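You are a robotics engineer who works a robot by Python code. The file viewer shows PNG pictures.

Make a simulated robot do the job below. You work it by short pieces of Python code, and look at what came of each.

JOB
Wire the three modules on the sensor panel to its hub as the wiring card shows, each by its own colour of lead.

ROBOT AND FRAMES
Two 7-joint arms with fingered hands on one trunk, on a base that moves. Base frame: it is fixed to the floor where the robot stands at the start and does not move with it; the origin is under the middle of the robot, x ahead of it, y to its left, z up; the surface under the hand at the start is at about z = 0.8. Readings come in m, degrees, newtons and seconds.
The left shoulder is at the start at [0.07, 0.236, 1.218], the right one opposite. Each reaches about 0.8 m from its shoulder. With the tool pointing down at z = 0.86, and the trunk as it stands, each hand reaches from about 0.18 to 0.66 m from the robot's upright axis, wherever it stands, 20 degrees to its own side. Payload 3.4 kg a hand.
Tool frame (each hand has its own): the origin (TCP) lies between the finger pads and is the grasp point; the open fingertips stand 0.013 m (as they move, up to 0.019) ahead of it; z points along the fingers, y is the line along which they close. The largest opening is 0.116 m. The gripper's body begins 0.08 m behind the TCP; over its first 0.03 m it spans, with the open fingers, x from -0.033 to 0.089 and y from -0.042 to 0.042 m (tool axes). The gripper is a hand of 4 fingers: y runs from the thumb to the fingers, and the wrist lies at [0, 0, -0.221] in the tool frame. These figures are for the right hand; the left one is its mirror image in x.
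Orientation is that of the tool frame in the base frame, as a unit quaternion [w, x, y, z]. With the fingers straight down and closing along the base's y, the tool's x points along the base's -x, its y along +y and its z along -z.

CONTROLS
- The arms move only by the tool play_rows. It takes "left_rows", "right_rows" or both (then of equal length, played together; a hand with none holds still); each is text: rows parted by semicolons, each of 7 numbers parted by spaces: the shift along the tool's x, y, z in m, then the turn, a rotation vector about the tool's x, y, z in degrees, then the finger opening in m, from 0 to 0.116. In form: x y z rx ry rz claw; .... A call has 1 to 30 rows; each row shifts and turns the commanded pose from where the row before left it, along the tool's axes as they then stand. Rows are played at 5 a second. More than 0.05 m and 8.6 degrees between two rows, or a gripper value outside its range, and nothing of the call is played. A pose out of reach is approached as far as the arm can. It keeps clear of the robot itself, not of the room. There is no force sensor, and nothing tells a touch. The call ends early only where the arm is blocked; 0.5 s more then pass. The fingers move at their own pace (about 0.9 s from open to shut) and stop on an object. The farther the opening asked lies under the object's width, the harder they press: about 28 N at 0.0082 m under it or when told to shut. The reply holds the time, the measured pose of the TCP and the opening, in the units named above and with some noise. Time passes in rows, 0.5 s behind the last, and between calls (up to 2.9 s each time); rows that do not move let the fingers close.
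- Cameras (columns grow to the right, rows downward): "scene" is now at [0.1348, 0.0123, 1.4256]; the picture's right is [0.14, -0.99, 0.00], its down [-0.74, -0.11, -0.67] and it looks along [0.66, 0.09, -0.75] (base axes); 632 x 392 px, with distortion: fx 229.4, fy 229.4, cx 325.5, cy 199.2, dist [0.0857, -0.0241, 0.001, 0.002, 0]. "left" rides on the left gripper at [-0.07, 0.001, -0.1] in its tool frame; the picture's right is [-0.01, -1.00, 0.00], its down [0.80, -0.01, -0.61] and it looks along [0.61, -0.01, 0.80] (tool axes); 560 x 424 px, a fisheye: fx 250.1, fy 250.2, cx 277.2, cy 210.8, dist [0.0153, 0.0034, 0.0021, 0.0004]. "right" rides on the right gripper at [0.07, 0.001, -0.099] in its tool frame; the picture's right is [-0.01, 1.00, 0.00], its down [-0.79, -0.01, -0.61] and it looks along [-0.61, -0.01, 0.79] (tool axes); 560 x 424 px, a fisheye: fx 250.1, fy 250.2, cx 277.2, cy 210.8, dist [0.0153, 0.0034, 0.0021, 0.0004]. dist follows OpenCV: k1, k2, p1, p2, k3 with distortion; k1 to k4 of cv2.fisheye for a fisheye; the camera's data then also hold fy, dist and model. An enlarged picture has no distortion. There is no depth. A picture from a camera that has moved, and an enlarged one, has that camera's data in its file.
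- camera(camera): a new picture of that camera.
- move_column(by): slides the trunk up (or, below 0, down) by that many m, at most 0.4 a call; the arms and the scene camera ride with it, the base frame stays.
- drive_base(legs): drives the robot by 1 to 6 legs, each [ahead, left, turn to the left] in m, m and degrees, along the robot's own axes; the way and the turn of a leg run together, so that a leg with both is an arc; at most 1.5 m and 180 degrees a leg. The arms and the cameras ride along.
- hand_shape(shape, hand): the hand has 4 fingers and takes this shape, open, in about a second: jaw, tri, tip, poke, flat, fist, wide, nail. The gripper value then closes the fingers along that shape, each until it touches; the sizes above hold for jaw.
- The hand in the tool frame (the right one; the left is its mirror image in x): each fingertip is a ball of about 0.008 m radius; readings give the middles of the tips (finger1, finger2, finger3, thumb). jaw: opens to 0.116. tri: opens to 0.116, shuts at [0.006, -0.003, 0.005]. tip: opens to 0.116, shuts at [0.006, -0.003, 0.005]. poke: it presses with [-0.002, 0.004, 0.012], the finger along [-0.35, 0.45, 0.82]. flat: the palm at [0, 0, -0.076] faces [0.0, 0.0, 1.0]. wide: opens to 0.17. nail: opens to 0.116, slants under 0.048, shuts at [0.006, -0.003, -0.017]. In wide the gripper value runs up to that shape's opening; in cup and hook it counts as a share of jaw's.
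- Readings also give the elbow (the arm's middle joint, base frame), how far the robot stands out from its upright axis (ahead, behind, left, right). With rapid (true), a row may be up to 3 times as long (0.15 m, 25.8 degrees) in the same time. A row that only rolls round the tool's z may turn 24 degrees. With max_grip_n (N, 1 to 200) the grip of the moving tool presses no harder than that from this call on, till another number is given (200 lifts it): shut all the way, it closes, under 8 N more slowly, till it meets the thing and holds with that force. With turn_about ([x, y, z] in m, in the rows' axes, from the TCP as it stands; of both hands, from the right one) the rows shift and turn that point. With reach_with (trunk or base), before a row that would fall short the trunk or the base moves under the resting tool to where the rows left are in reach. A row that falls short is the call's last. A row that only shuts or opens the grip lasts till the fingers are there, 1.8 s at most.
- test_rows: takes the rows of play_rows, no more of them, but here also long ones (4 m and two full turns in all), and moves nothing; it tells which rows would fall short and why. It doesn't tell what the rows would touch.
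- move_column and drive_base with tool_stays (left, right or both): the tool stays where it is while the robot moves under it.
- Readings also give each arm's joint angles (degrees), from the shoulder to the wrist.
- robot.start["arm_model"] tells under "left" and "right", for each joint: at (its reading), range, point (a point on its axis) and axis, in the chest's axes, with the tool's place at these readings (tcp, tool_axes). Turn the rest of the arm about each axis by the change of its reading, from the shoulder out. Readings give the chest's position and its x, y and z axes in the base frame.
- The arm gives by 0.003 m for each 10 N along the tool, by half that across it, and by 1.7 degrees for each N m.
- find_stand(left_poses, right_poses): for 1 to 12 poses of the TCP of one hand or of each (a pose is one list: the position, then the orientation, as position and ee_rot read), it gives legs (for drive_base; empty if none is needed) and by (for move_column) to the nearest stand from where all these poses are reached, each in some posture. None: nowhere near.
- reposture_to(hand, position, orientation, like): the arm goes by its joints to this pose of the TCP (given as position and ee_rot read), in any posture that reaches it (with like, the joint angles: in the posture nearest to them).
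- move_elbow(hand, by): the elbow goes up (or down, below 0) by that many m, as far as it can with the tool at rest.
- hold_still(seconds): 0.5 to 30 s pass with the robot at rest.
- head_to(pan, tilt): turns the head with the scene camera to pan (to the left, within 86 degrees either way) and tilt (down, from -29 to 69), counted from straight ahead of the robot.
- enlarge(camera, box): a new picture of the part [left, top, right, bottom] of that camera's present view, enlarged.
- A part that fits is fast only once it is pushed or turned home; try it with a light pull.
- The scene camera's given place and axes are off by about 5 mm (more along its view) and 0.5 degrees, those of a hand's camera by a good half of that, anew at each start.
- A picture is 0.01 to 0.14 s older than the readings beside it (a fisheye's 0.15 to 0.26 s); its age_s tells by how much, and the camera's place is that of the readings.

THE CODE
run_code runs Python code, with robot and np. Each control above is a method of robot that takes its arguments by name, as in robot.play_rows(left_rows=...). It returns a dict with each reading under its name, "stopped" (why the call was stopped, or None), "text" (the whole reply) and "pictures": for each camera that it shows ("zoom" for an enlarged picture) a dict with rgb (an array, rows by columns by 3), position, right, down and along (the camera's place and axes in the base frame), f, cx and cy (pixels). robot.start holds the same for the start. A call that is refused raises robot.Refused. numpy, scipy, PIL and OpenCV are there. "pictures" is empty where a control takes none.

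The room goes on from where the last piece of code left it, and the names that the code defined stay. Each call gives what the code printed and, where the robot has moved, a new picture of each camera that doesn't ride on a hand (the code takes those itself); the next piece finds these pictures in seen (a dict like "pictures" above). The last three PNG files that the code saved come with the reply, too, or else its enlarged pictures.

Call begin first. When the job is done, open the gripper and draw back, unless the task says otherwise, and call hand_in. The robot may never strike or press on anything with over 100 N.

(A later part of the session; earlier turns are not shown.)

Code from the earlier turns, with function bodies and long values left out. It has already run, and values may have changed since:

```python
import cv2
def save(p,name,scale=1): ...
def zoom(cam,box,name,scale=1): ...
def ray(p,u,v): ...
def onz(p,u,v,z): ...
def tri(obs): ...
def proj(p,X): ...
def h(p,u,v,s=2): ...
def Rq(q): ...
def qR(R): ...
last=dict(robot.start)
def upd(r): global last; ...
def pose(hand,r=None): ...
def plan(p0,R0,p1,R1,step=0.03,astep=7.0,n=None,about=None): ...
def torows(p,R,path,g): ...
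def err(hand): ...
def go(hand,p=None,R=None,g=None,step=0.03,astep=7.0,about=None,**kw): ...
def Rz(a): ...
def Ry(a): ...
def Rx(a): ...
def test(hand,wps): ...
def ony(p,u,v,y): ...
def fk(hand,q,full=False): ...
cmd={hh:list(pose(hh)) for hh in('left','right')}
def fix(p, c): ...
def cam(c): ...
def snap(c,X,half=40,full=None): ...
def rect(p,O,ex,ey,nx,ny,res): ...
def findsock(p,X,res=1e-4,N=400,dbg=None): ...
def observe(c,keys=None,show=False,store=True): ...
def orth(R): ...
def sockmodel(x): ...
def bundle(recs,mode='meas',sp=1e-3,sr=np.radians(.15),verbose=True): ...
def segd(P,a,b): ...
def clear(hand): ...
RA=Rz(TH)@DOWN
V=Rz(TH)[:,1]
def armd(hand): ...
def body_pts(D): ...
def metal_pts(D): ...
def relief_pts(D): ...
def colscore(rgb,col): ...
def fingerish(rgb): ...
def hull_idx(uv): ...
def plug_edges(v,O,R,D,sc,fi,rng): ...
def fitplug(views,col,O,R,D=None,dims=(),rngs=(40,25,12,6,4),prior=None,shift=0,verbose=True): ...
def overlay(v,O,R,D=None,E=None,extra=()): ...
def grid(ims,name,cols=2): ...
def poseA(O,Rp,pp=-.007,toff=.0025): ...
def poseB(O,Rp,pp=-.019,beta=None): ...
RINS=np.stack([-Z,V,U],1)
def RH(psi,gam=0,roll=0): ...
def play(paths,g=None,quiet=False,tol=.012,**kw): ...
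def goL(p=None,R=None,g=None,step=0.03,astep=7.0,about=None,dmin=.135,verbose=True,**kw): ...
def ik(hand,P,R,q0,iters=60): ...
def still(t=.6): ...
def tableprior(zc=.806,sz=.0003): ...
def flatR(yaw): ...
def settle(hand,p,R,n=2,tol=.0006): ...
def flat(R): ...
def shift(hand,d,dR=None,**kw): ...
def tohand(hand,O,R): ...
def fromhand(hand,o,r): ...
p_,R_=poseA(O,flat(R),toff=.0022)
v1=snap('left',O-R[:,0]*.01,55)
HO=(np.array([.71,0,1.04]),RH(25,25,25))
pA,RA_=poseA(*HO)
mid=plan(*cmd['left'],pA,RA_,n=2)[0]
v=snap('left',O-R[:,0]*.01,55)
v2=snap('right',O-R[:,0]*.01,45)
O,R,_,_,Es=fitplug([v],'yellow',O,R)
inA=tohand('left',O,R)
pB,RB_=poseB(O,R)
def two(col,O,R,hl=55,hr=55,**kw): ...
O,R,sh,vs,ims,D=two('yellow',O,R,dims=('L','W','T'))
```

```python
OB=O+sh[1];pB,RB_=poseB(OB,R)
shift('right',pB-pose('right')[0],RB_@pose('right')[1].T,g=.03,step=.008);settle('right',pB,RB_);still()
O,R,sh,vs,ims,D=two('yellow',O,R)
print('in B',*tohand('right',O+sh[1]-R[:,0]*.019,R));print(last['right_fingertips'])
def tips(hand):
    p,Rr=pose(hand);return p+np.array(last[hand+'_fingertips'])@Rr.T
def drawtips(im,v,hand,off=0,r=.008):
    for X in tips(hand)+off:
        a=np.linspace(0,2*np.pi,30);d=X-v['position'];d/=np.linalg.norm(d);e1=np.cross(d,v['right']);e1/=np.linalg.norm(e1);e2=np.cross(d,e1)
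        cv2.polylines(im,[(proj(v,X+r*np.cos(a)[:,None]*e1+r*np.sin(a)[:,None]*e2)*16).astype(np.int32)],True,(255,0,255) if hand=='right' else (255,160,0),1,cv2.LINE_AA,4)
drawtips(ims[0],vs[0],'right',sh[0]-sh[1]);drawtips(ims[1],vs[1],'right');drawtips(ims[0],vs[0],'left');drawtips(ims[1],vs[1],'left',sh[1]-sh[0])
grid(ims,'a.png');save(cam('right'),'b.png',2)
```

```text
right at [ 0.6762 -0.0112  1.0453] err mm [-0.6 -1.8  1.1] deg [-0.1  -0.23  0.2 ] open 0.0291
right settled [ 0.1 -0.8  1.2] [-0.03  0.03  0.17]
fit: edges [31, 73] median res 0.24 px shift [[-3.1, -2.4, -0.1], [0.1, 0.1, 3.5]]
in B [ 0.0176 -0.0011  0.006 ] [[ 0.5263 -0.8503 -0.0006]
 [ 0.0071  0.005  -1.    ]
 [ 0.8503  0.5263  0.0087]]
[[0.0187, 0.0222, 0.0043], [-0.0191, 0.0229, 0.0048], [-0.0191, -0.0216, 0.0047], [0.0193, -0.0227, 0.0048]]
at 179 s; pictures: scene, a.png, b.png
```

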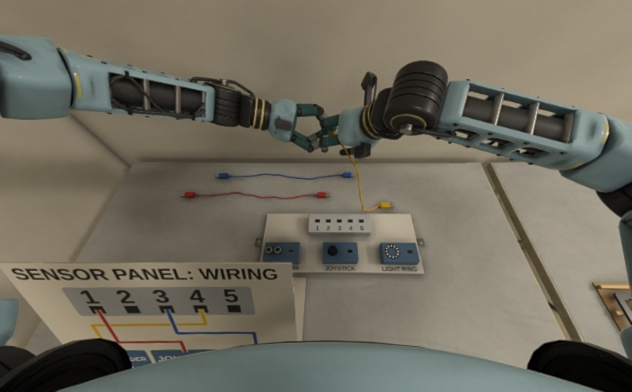

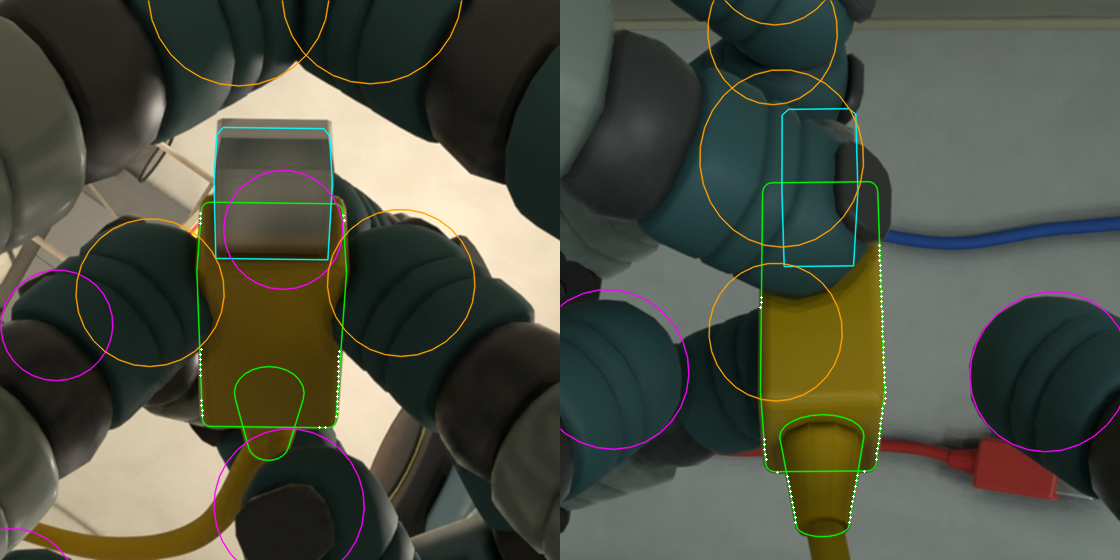

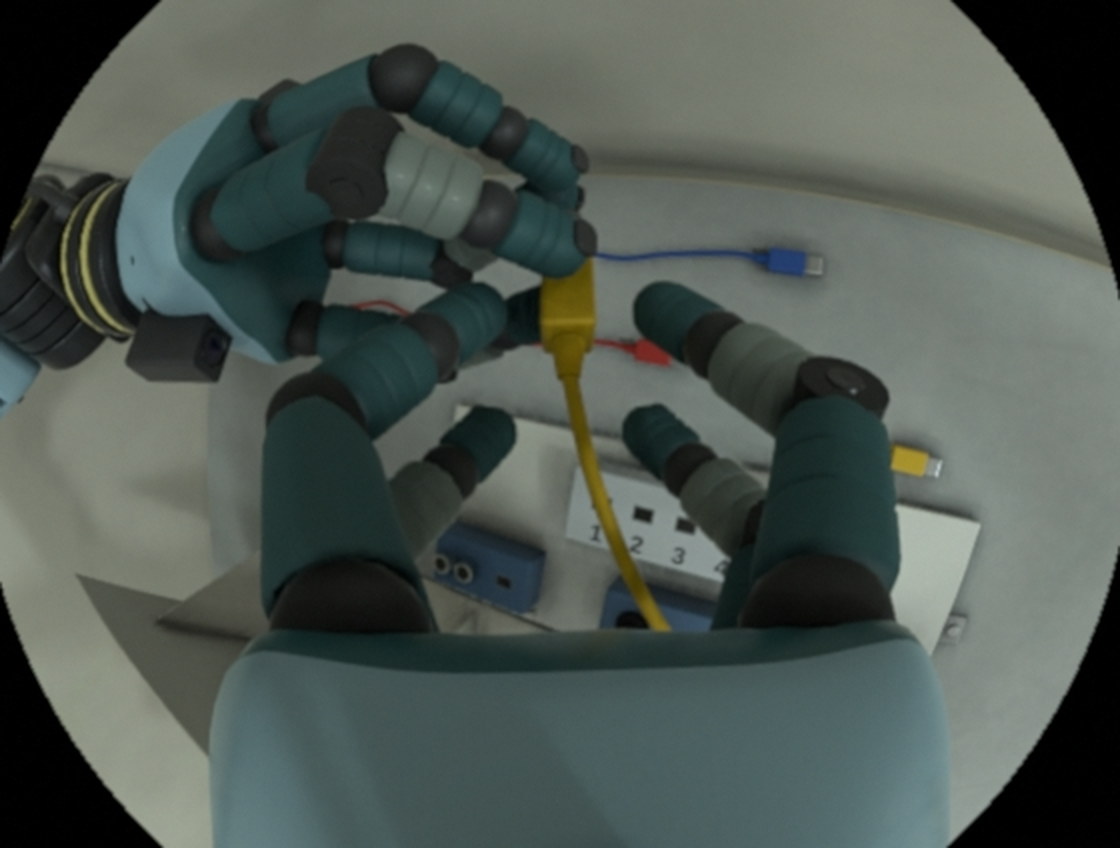

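```python
shift('right',R[:,1]*.0023+R[:,0]*.001+R[:,2]*.001)
go('right',g=.018,quiet=True)
go('right',g=.003,max_grip_n=25);print(last['right_fingertips']);still()
O,R,sh,vs,ims,D=two('yellow',O,R);inB=tohand('right',O+sh[1],R);print('in B',inB[0]-inB[1][:,0]*.019,inB[1])
go('left',g=.03);print(last['right_fingertips'])
goL(cmd['left'][0]-cmd['left'][1][:,2]*.035,step=.012);still()
O,R=fromhand('right',*inB)
O,R,sh,vs,ims2,D=two('yellow',O,R);inB=tohand('right',O+sh[1],R);print('in B',inB[0]-inB[1][:,0]*.019,inB[1])
grid(ims+ims2,'a.png');save(cam('right'),'b.png',2)
```

```text
right at [ 0.6772 -0.011   1.0444] err mm [-0.8 -1.5  1.8] deg [-0.13 -0.31  0.52] open 0.0291
right at [ 0.6791 -0.0107  1.0451] err mm [ 1.1 -1.2  2.5] deg [-0.11 -0.17  0.44] open 0.0103
[[0.0194, 0.0125, 0.0039], [-0.0188, 0.0054, 0.0021], [-0.019, -0.0052, 0.0007], [0.0185, -0.0103, 0.0033]]
fit: edges [32, 50] median res 0.20 px shift [[-4.1, -1.1, -0.1], [0.1, 0.2, 1.7]]
in B [0.0176 0.0015 0.006 ] [[ 0.5309 -0.8474  0.005 ]
 [ 0.0027 -0.0043 -1.    ]
 [ 0.8474  0.5309 -0.    ]]
left at [0.7186 0.0113 1.0367] err mm [ 0.4 -0.  -1.1] deg [-0.16 -0.04  0.37] open 0.0311
[[0.0194, 0.0125, 0.0039], [-0.0188, 0.0054, 0.0021], [-0.019, -0.0052, 0.0007], [0.0185, -0.0103, 0.0033]]
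left at [0.7079 0.0445 1.0487] err mm [-2.6  1.8 -2.5] deg [-0.31 -0.07  0.41] open 0.0307
  min card dist 0.199 [114.0, 34.7, -140.6, 89.6, 28.7, 40.6, -89.6]
fit: edges [62, 79] median res 0.30 px shift [[-4.5, -4.9, -0.1], [0.1, 0.1, 4.2]]
in B [0.0213 0.0014 0.0042] [[ 0.5303 -0.8478 -0.0103]
 [-0.0063  0.0082 -0.9999]
 [ 0.8478  0.5303 -0.001 ]]
at 185 s; pictures: scene, a.png, b.png
```

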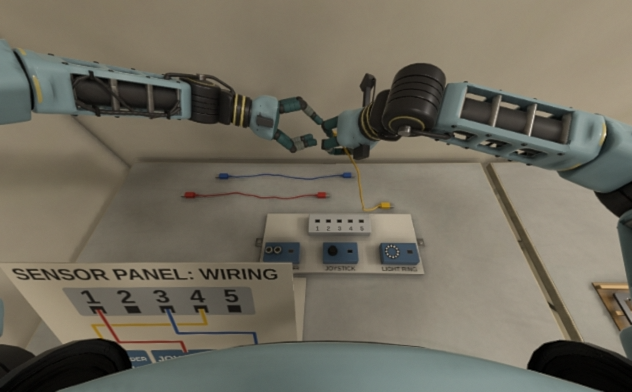

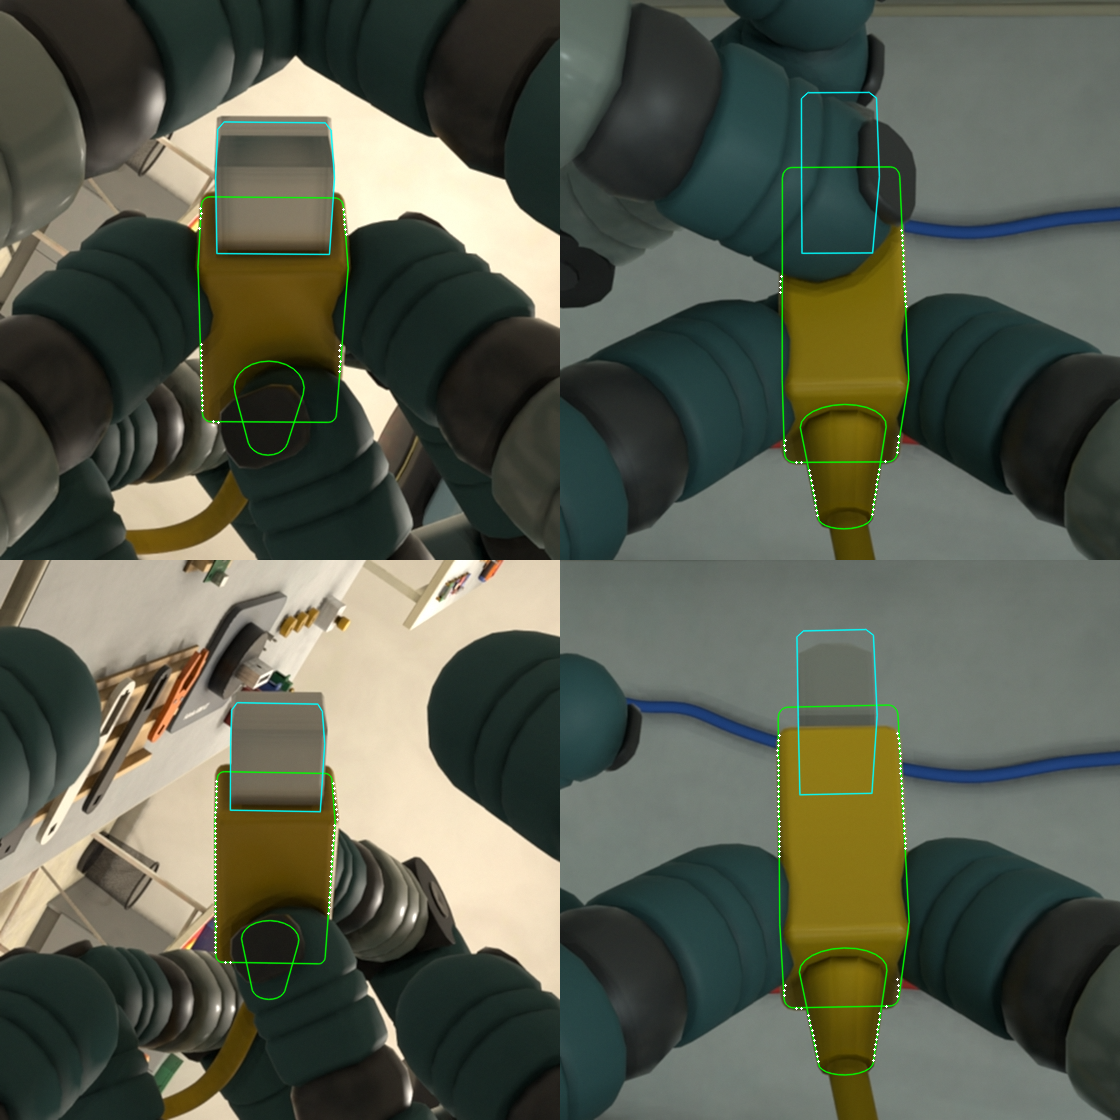

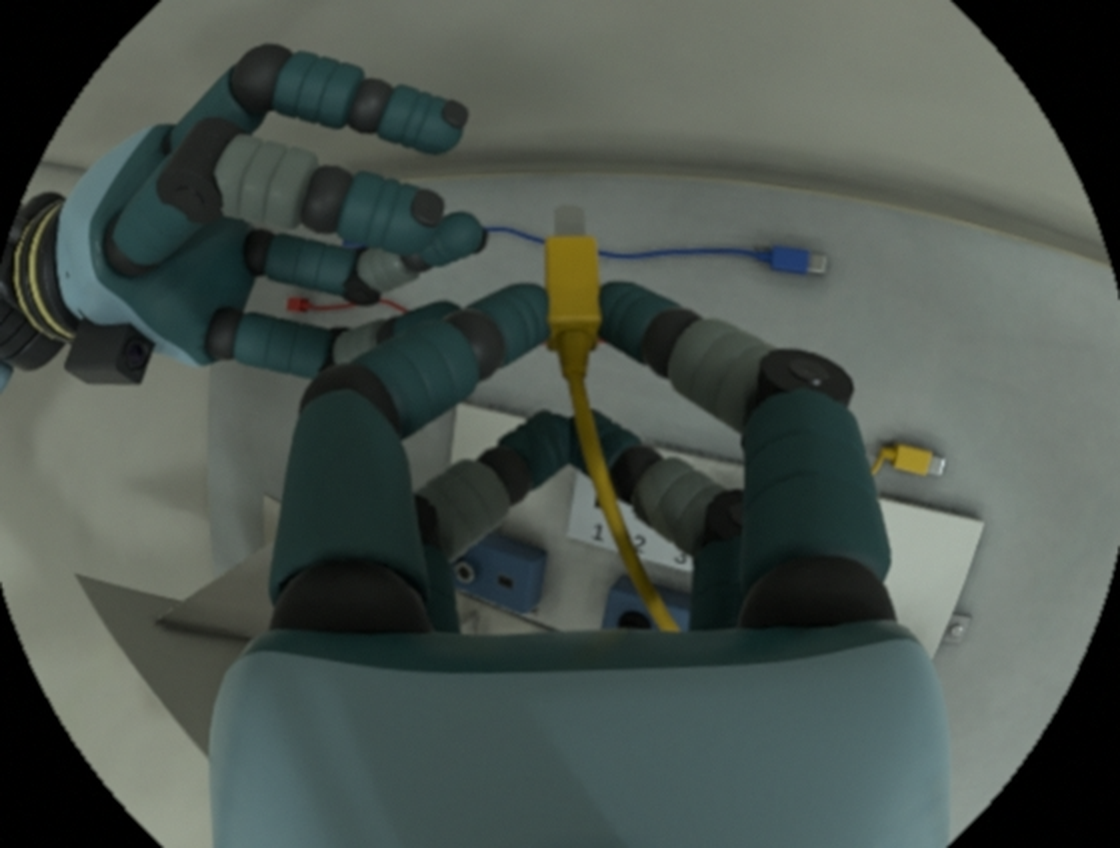

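```python
goL(cmd['left'][0]-cmd['left'][1][:,2]*.09,step=.03)
def goB(O,R,**kw):
    Rt=R@inB[1].T;return go('right',O-Rt@inB[0],Rt,about=inB[0],**kw)
def plugB(): 
    p,Rr=cmd['right'];return p+Rr@inB[0],Rr@inB[1]
ims=[]
goB(np.array([.76,-.12,1.08]),Rz(-15)@RH(25,35,25),step=.015);still();ims.append(snap('scene',np.array([.68,-.14,.9]),90)['rgb'])
goB(np.array([.78,-.18,1.13]),Rz(-15)@RH(25,35,25),step=.01);still();ims.append(snap('scene',np.array([.68,-.14,.9]),90)['rgb'])
print(last['right_joint angles'])
grid(ims,'a.png');save(cam('left'),'b.png',2)
```

```text
left at [0.6871 0.1256 1.0854] err mm [-3.5  2.2 -0.3] deg [-0.1  -0.11  0.25] open 0.0307
  min card dist 0.205 [116.8, 51.2, -136.3, 91.9, 8.2, 48.4, -76.3]
right at [ 0.7236 -0.1176  1.0875] err mm [ 0.   0.6 -0.8] deg [ 0.11 -0.06  0.13] open 0.0103
right at [ 0.7427 -0.1779  1.1384] err mm [-0.9  0.3  0.1] deg [ 0.08 -0.19  0.22] open 0.0102
[87.1, 55.0, -66.4, 104.9, -95.4, 83.8, -24.6]
at 193 s; pictures: scene, a.png, b.png
```

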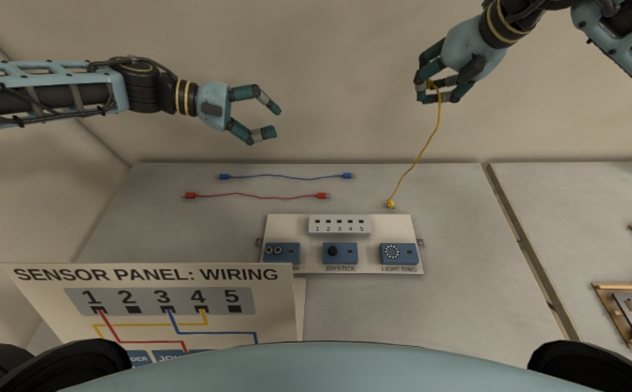

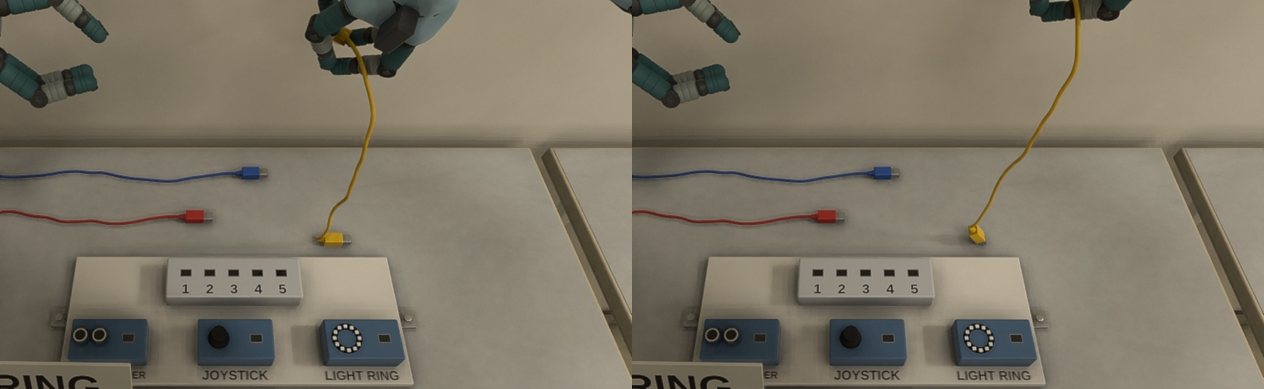

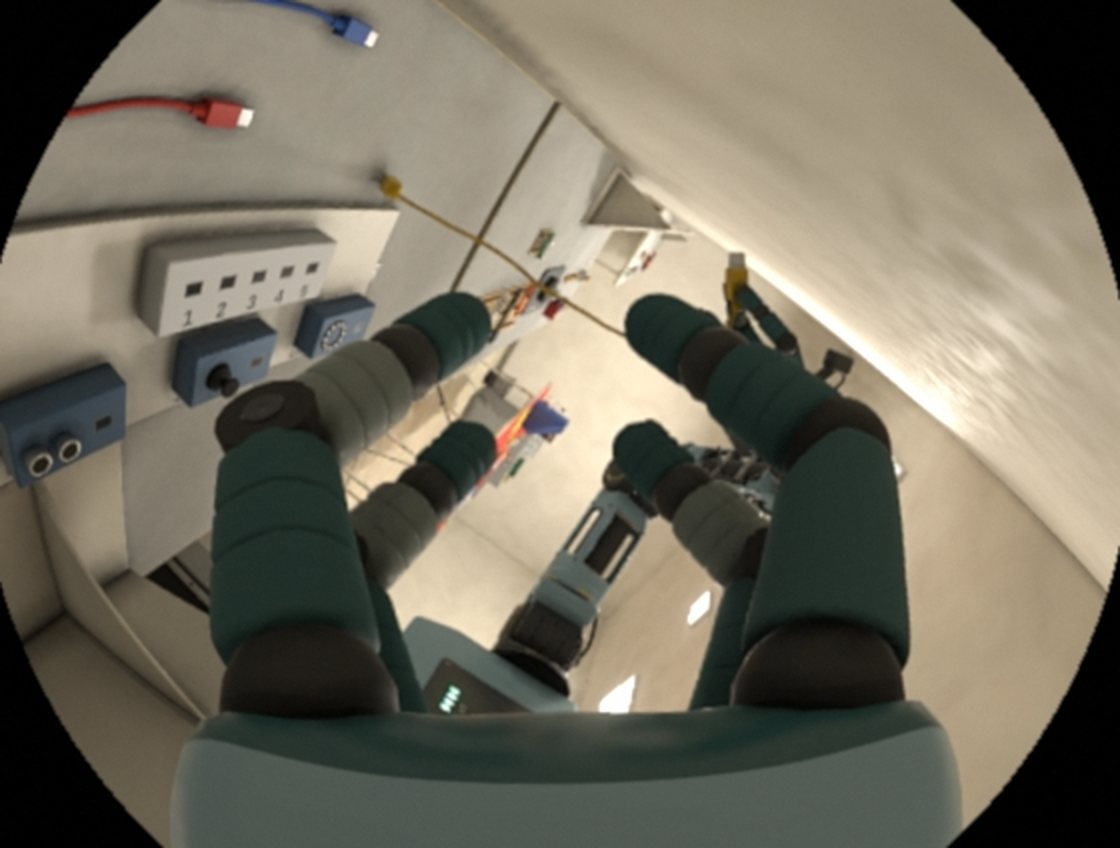

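```python
RI0=Rz(25)@RINS
goB(np.array([.75,-.26,1.125]),RI0,step=.012,astep=4);still(1.5);print(last['right_joint angles'])
S=cam('scene');z=snap('scene',np.array([.72,-.22,.82]),30,S);zl=snap('left',np.array([.72,-.22,.82]),30)
grid([z['rgb'],zl['rgb']],'a.png');save(cam('right'),'b.png',2)
```

```text
right at [ 0.7441 -0.2455  1.1597] err mm [1.2 0.3 0.8] deg [ 0.29 -0.02  0.33] open 0.0102
[95.8, 39.8, -72.2, 51.4, -66.0, 114.0, -1.2]
at 199 s; pictures: scene, a.png, b.png
```

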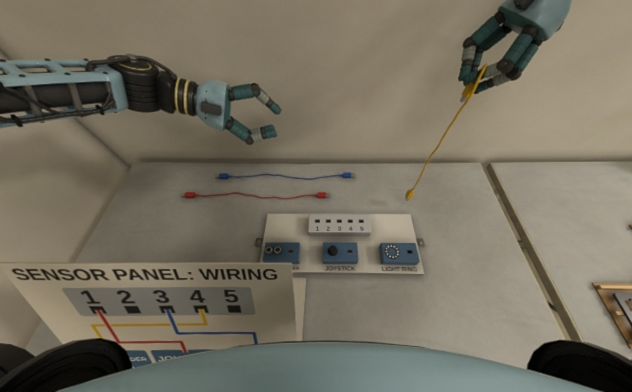

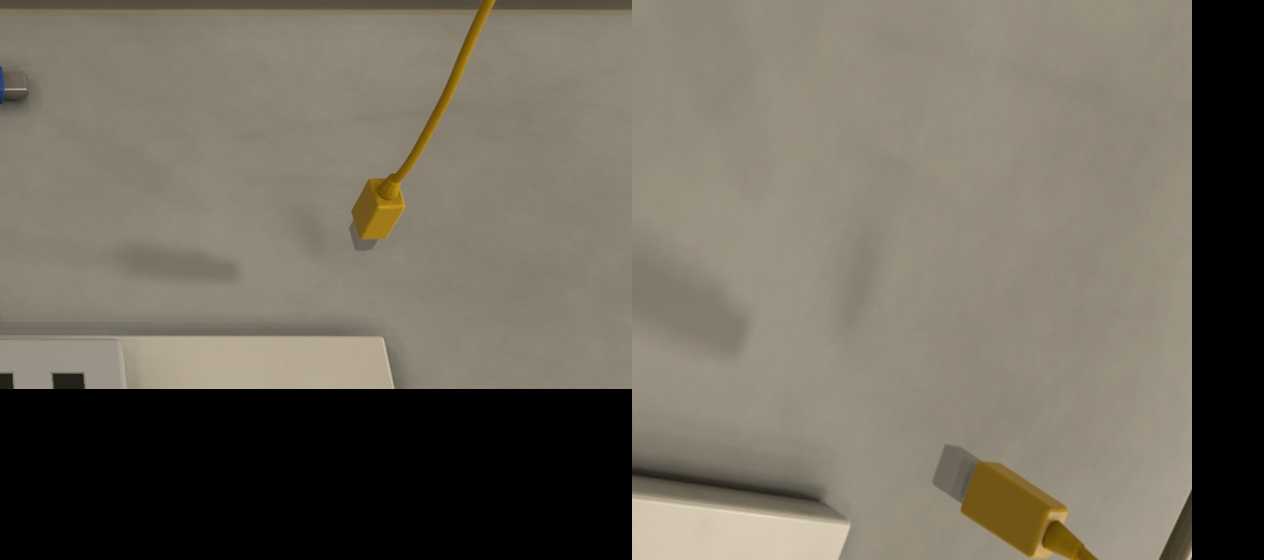

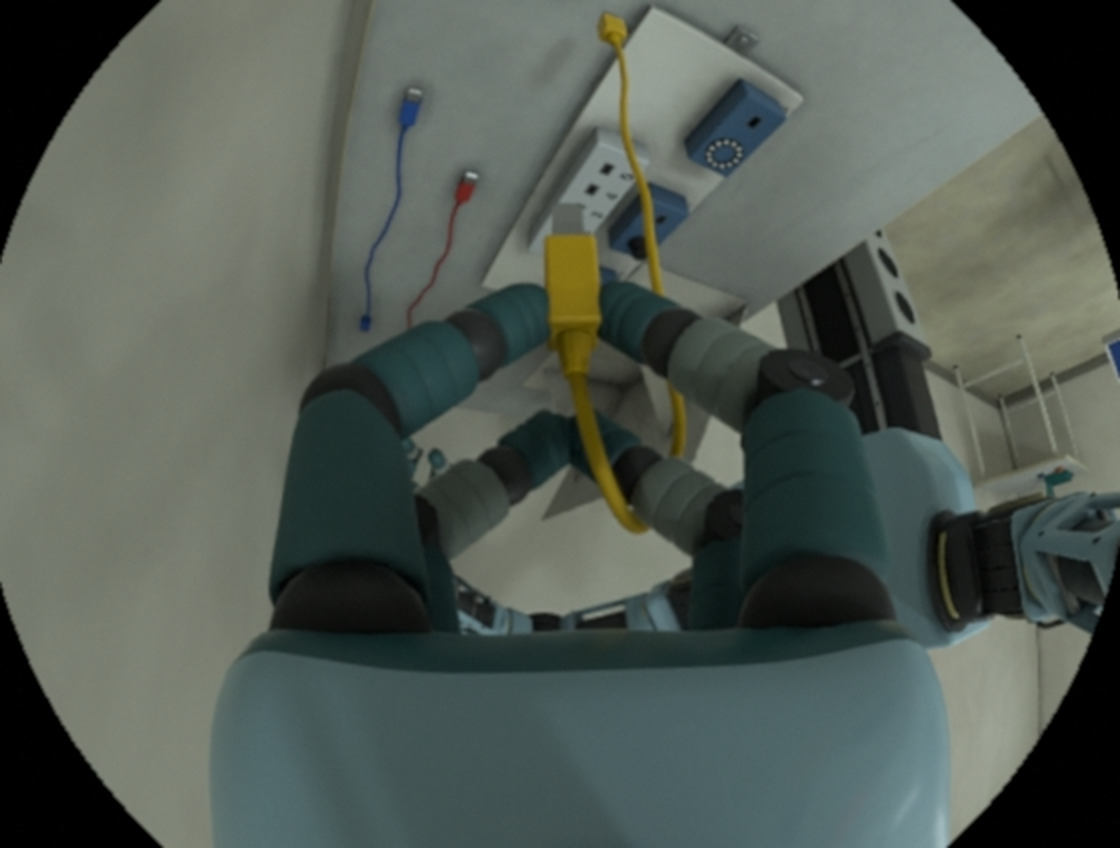

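```python
RAd=Rz(90)@RA
goL([.66,.33,1.05],RAd,g=.05,dmin=.15)
goB(np.array([.73,-.2,1.135]),RI0,step=.015)
goB(np.array([.69,.12,1.135]),RI0,step=.012);still(2.5);print(last['right_joint angles'],last['right_elbow'])
S=cam('scene');z=snap('scene',np.array([.65,.16,.84]),40,S);zl=snap('left',np.array([.65,.16,.84]),40)
grid([z['rgb'],zl['rgb']],'a.png');save(cam('left'),'b.png',2)
```

```text
left at [0.6585 0.3277 1.048 ] err mm [-1.5 -2.3 -2. ] deg [ 0.   -0.    0.12] open 0.0498
  min card dist 0.219 [130.7, 45.0, -141.3, 85.5, -59.9, 74.5, 23.6]
right at [ 0.7228 -0.1865  1.1691] err mm [-0.1 -0.7  0.2] deg [ 0.09 -0.16  0.33] open 0.0102
right at [0.6845 0.1327 1.1712] err mm [ 1.6 -1.5  2.3] deg [ 0.09 -0.16  0.33] open 0.0102
[104.5, -21.2, -80.4, 8.7, -59.9, 98.8, 12.6] [0.4916, -0.1292, 1.2897]
at 215 s; pictures: scene, a.png, b.png
```

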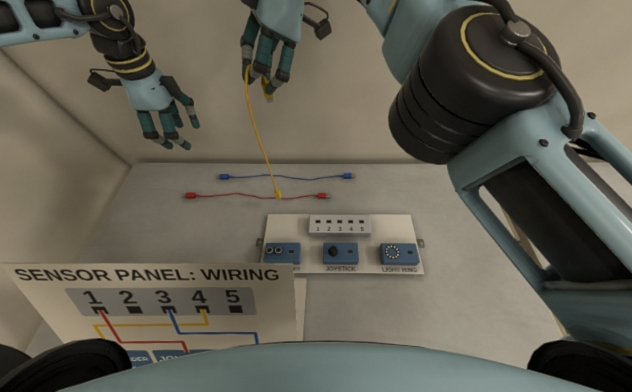

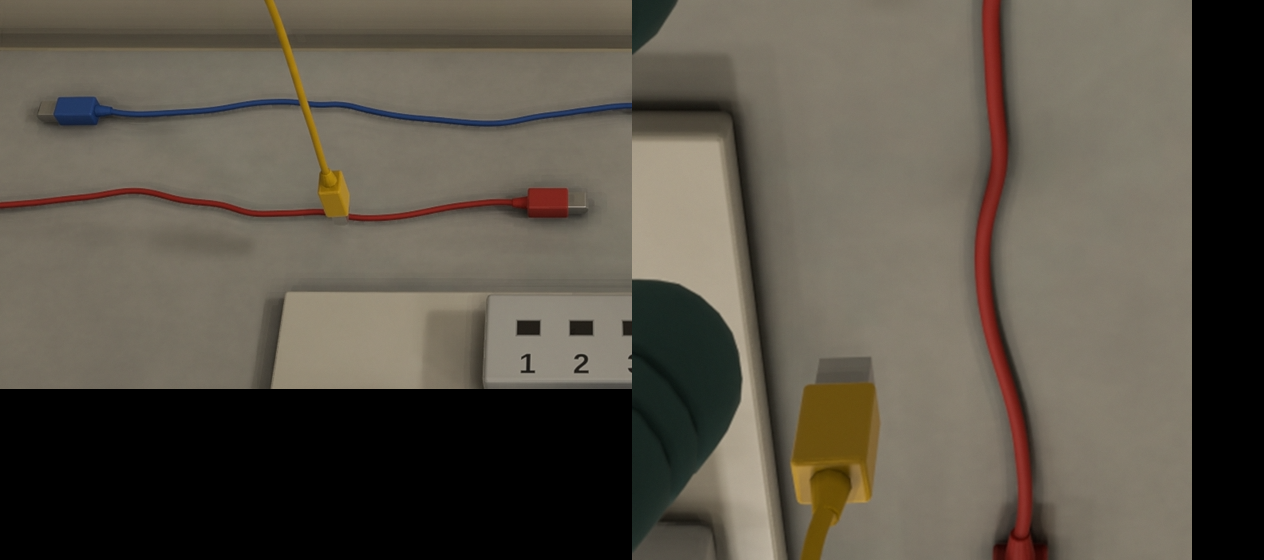

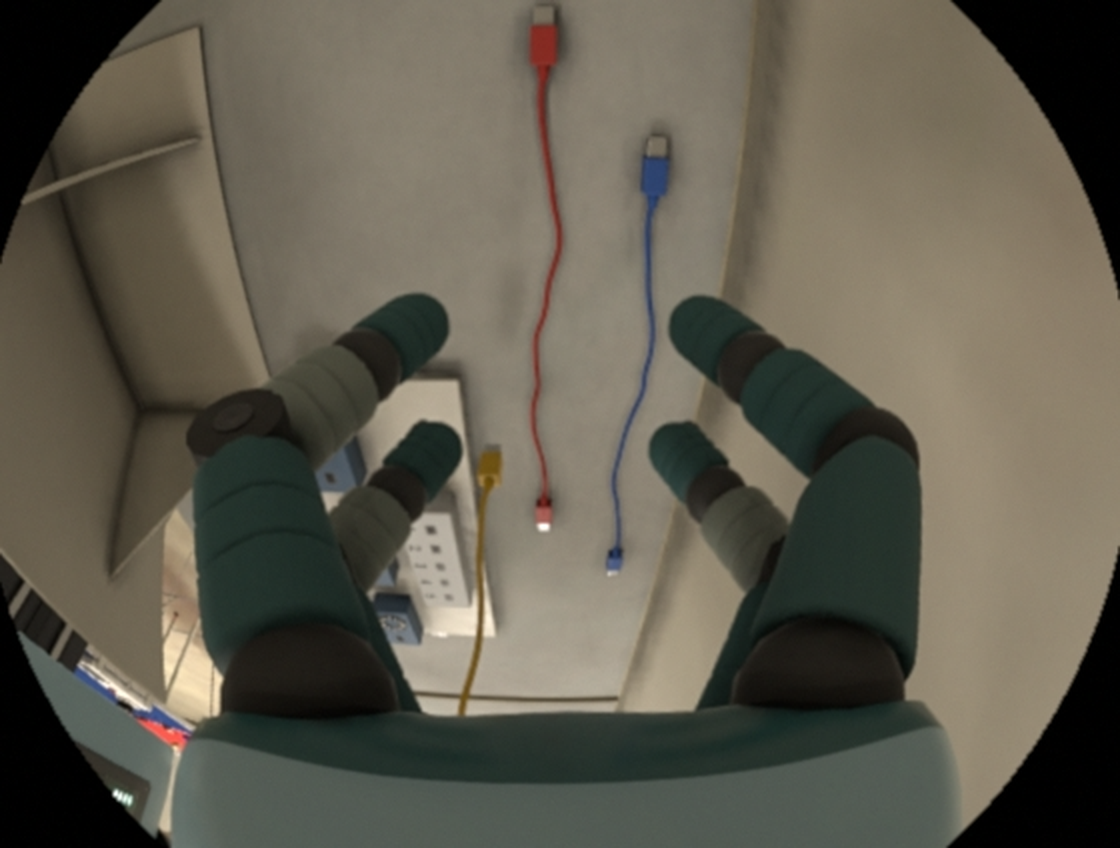

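```python
X,res=tri([(z,338,218),(zl,845-632,365)]);print(X,res)
d=np.array([.643,.175,.80])-X;print(d)
Oc,Rc=plugB()
goB(Oc+d+[0,0,.012],RI0,step=.008);still(1)
z=snap('scene',np.array([.65,.16,.82]),40);zl=snap('left',np.array([.65,.16,.82]),40);ims=[z['rgb'],zl['rgb']]
goB(Oc+d+[0,0,-.004],RI0,step=.006)
goB(Oc+d-V*.06+[0,0,-.04],RI0,step=.01)
goB(Oc+d-V*.12+[0,0,-.09],RI0,step=.012);still(1)
z=snap('scene',np.array([.65,.16,.82]),40);zl=snap('left',np.array([.65,.16,.82]),40);ims+=[z['rgb'],zl['rgb']]
grid(ims,'a.png');print(last['right_joint angles'],plugB()[0])
```

```text
[0.6342 0.1398 0.8479] [0.0004 0.0004]
[ 0.0088  0.0352 -0.0479]
Traceback (most recent call last):
  File "code38", line 4, in <module>
    goB(Oc+d+[0,0,.012],RI0,step=.008);still(1)
    ~~~^^^^^^^^^^^^^^^^^^^^^^^^^^^^^^^
  File "code35", line 3, in goB
    Rt=R@inB[1].T;return go('right',O-Rt@inB[0],Rt,about=inB[0],**kw)
                         ~~^^^^^^^^^^^^^^^^^^^^^^^^^^^^^^^^^^^^^^^^^^
  File "code8", line 49, in go
    return play({hand:plan(p0,R0,p,R,step,astep,about=about)},{} if g is None else {hand:g},**kw)
  File "code24", line 12, in play
    if not t.startswith('every row'): raise RuntimeError(t)
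                                      ^^^^^^^^^^^^^^^^^^^^^
RuntimeError: right hand would fall short: row 1, 2, 3, 4, 5, 6, 7 (row 1: joint 2 at its end (1 is at the shoulder); short by 0.008 m and 0.0 degrees; no clear posture reaches the last pose from here; it does with the base 0.1 m ahead and 0.0 to the left; it does with the tool turned by [13.0, -22.0, -16.0] degrees about the base axes; with reach_with the robot looks for a place from which the rows are in reach)
right fingertips at the last pose, as now bent (base frame): [[0.689, 0.149, 1.121], [0.679, 0.179, 1.143], [0.688, 0.184, 1.144], [0.709, 0.161, 1.122]]
at 215 s; pictures: scene
```

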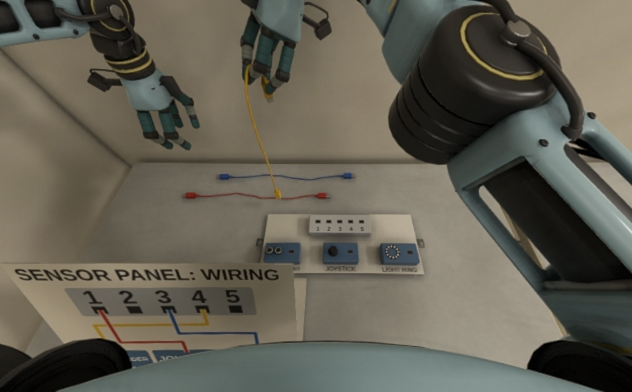

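```python
RI1=Rx(18)@RI0
goB(Oc+[0.005,.04,-.005],RI1,step=.008,astep=3);still(2);print(last['right_joint angles'])
def colcen(v,col,near=None):
    m=(colscore(v['rgb'],col)>.55).astype(np.uint8);dt=cv2.distanceTransform(m,cv2.DIST_L2,5)
    w=(dt>.75*dt.max());n,lab,st,cen=cv2.connectedComponentsWithStats(w.astype(np.uint8));i=lab[np.unravel_index(dt.argmax(),dt.shape)]
    return cen[i]
z=snap('scene',np.array([.65,.16,.84]),40);zl=snap('left',np.array([.65,.16,.84]),40)
X,res=tri([(z,*colcen(z,'yellow')),(zl,*colcen(zl,'yellow'))]);print(X,res)
grid([z['rgb'],zl['rgb']],'a.png')
```

```text
right at [0.6885 0.1618 1.1674] err mm [ 0.6 -1.2  0.8] deg [ 0.12 -0.02  0.4 ] open 0.0102
[93.5, -3.6, -71.5, 40.8, -60.0, 79.9, 17.5]
[0.6361 0.167  0.8687] [0.0009 0.0009]
at 220 s; pictures: scene, a.png
```

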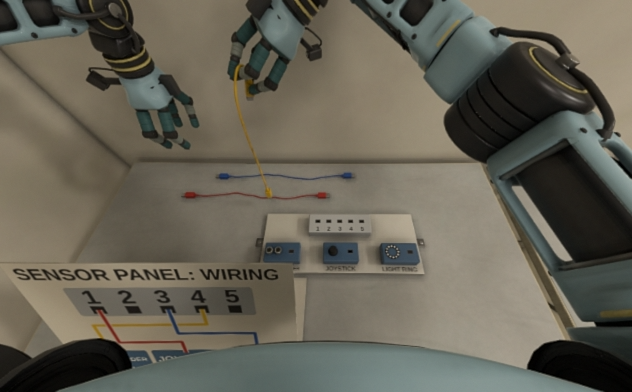

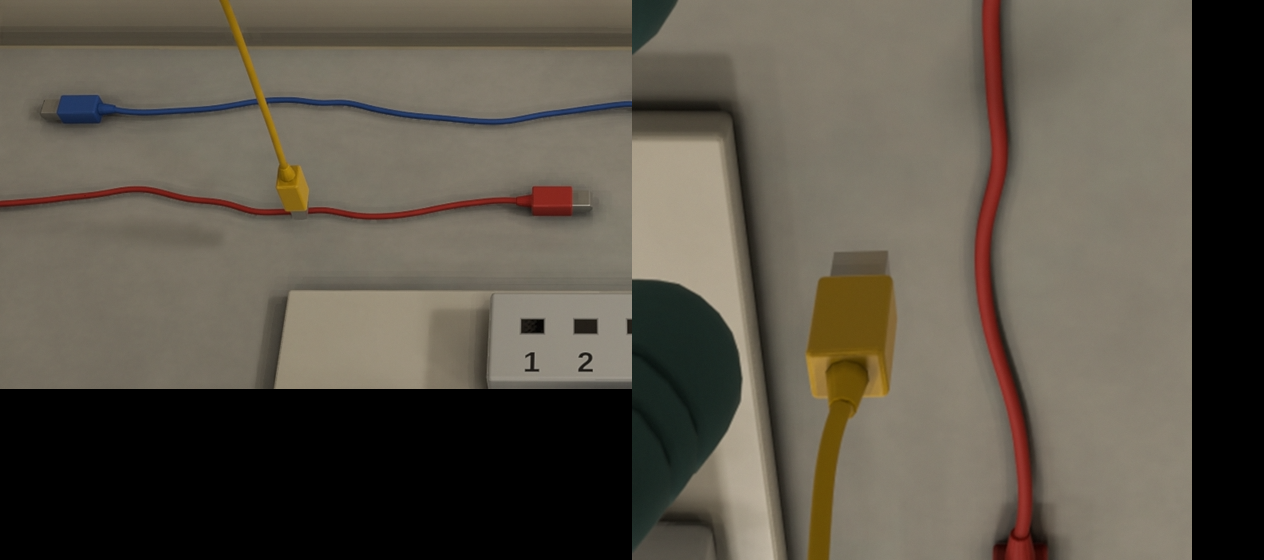

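```python
Oc,Rc=plugB();d=np.array([.639,.195,.825])-X
goB(Oc+d+[0,0,.01],RI1,step=.008);still(1)
goB(Oc+d+[0,0,-.001],RI1,step=.004)
z=snap('scene',np.array([.65,.16,.82]),40);zl=snap('left',np.array([.65,.16,.82]),40);ims=[z['rgb'],zl['rgb']]
goB(Oc+d-V*.05+[0,0,-.018],RI1,step=.008)
goB(Oc+d-V*.12+[0,0,-.07],RI1,step=.012);still(1)
z=snap('scene',np.array([.65,.16,.82]),40);zl=snap('left',np.array([.65,.16,.82]),40);ims+=[z['rgb'],zl['rgb']]
grid(ims,'a.png');print(last['right_joint angles'],plugB()[0])
```

```text
right at [0.6915 0.1915 1.1329] err mm [ 0.6  0.4 -0. ] deg [ 0.12 -0.02  0.4 ] open 0.0102
right at [0.6913 0.1898 1.1242] err mm [ 0.4 -1.3  2.3] deg [ 0.08 -0.11  0.37] open 0.0102
right at [0.6967 0.1395 1.106 ] err mm [-0.5 -2.   1.1] deg [ 0.08 -0.11  0.37] open 0.0102
right at [0.7065 0.0695 1.0552] err mm [ 0.4 -2.6  2.3] deg [ 0.22 -0.06  0.36] open 0.0102
[78.9, 15.5, -72.3, 60.1, -63.3, 75.5, 11.2] [0.7132 0.069  1.0163]
at 229 s; pictures: scene, a.png
```

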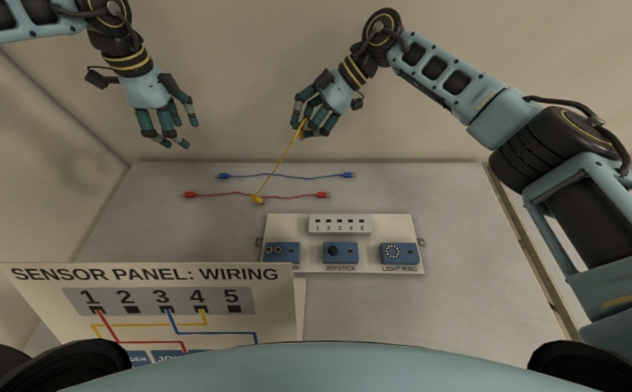

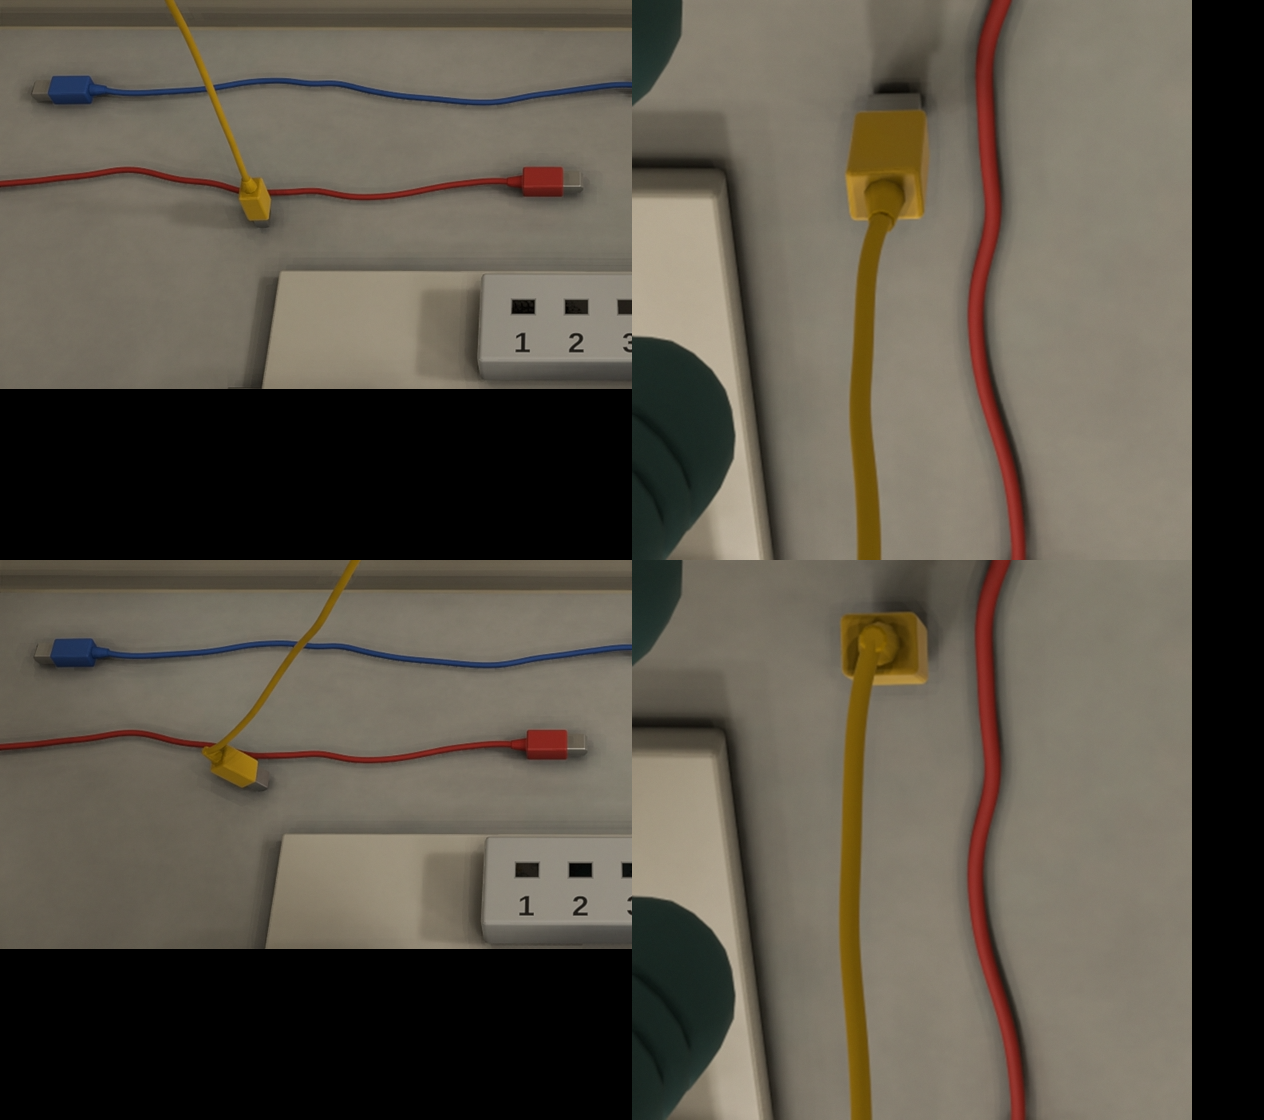

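```python
def look2(X,hs=40,hl=40): return [snap('scene',np.array(X),hs)['rgb'],snap('left',np.array(X),hl)['rgb']]
goB(np.array([.70,-.015,1.016]),Rx(10)@Rz(15)@RINS,step=.008);still(1);ims=look2([.65,.16,.82])
goB(np.array([.66,-.06,.95]),Rz(5)@RINS,step=.01);still(1);ims+=look2([.65,.16,.82])
grid(ims,'a.png');print(last['right_joint angles'],plugB()[0])
```

```text
right at [ 0.6952 -0.0063  1.0518] err mm [-0.3 -0.4 -0.2] deg [-0.18  0.07  0.55] open 0.0102
right at [ 0.6595 -0.0462  0.9829] err mm [ 1.3 -2.  -1. ] deg [-0.12 -0.21 -0.06] open 0.0102
[77.2, 42.1, -81.5, 97.2, -77.7, 67.2, 45.5] [ 0.66 -0.06  0.95]
at 238 s; pictures: scene, a.png
```

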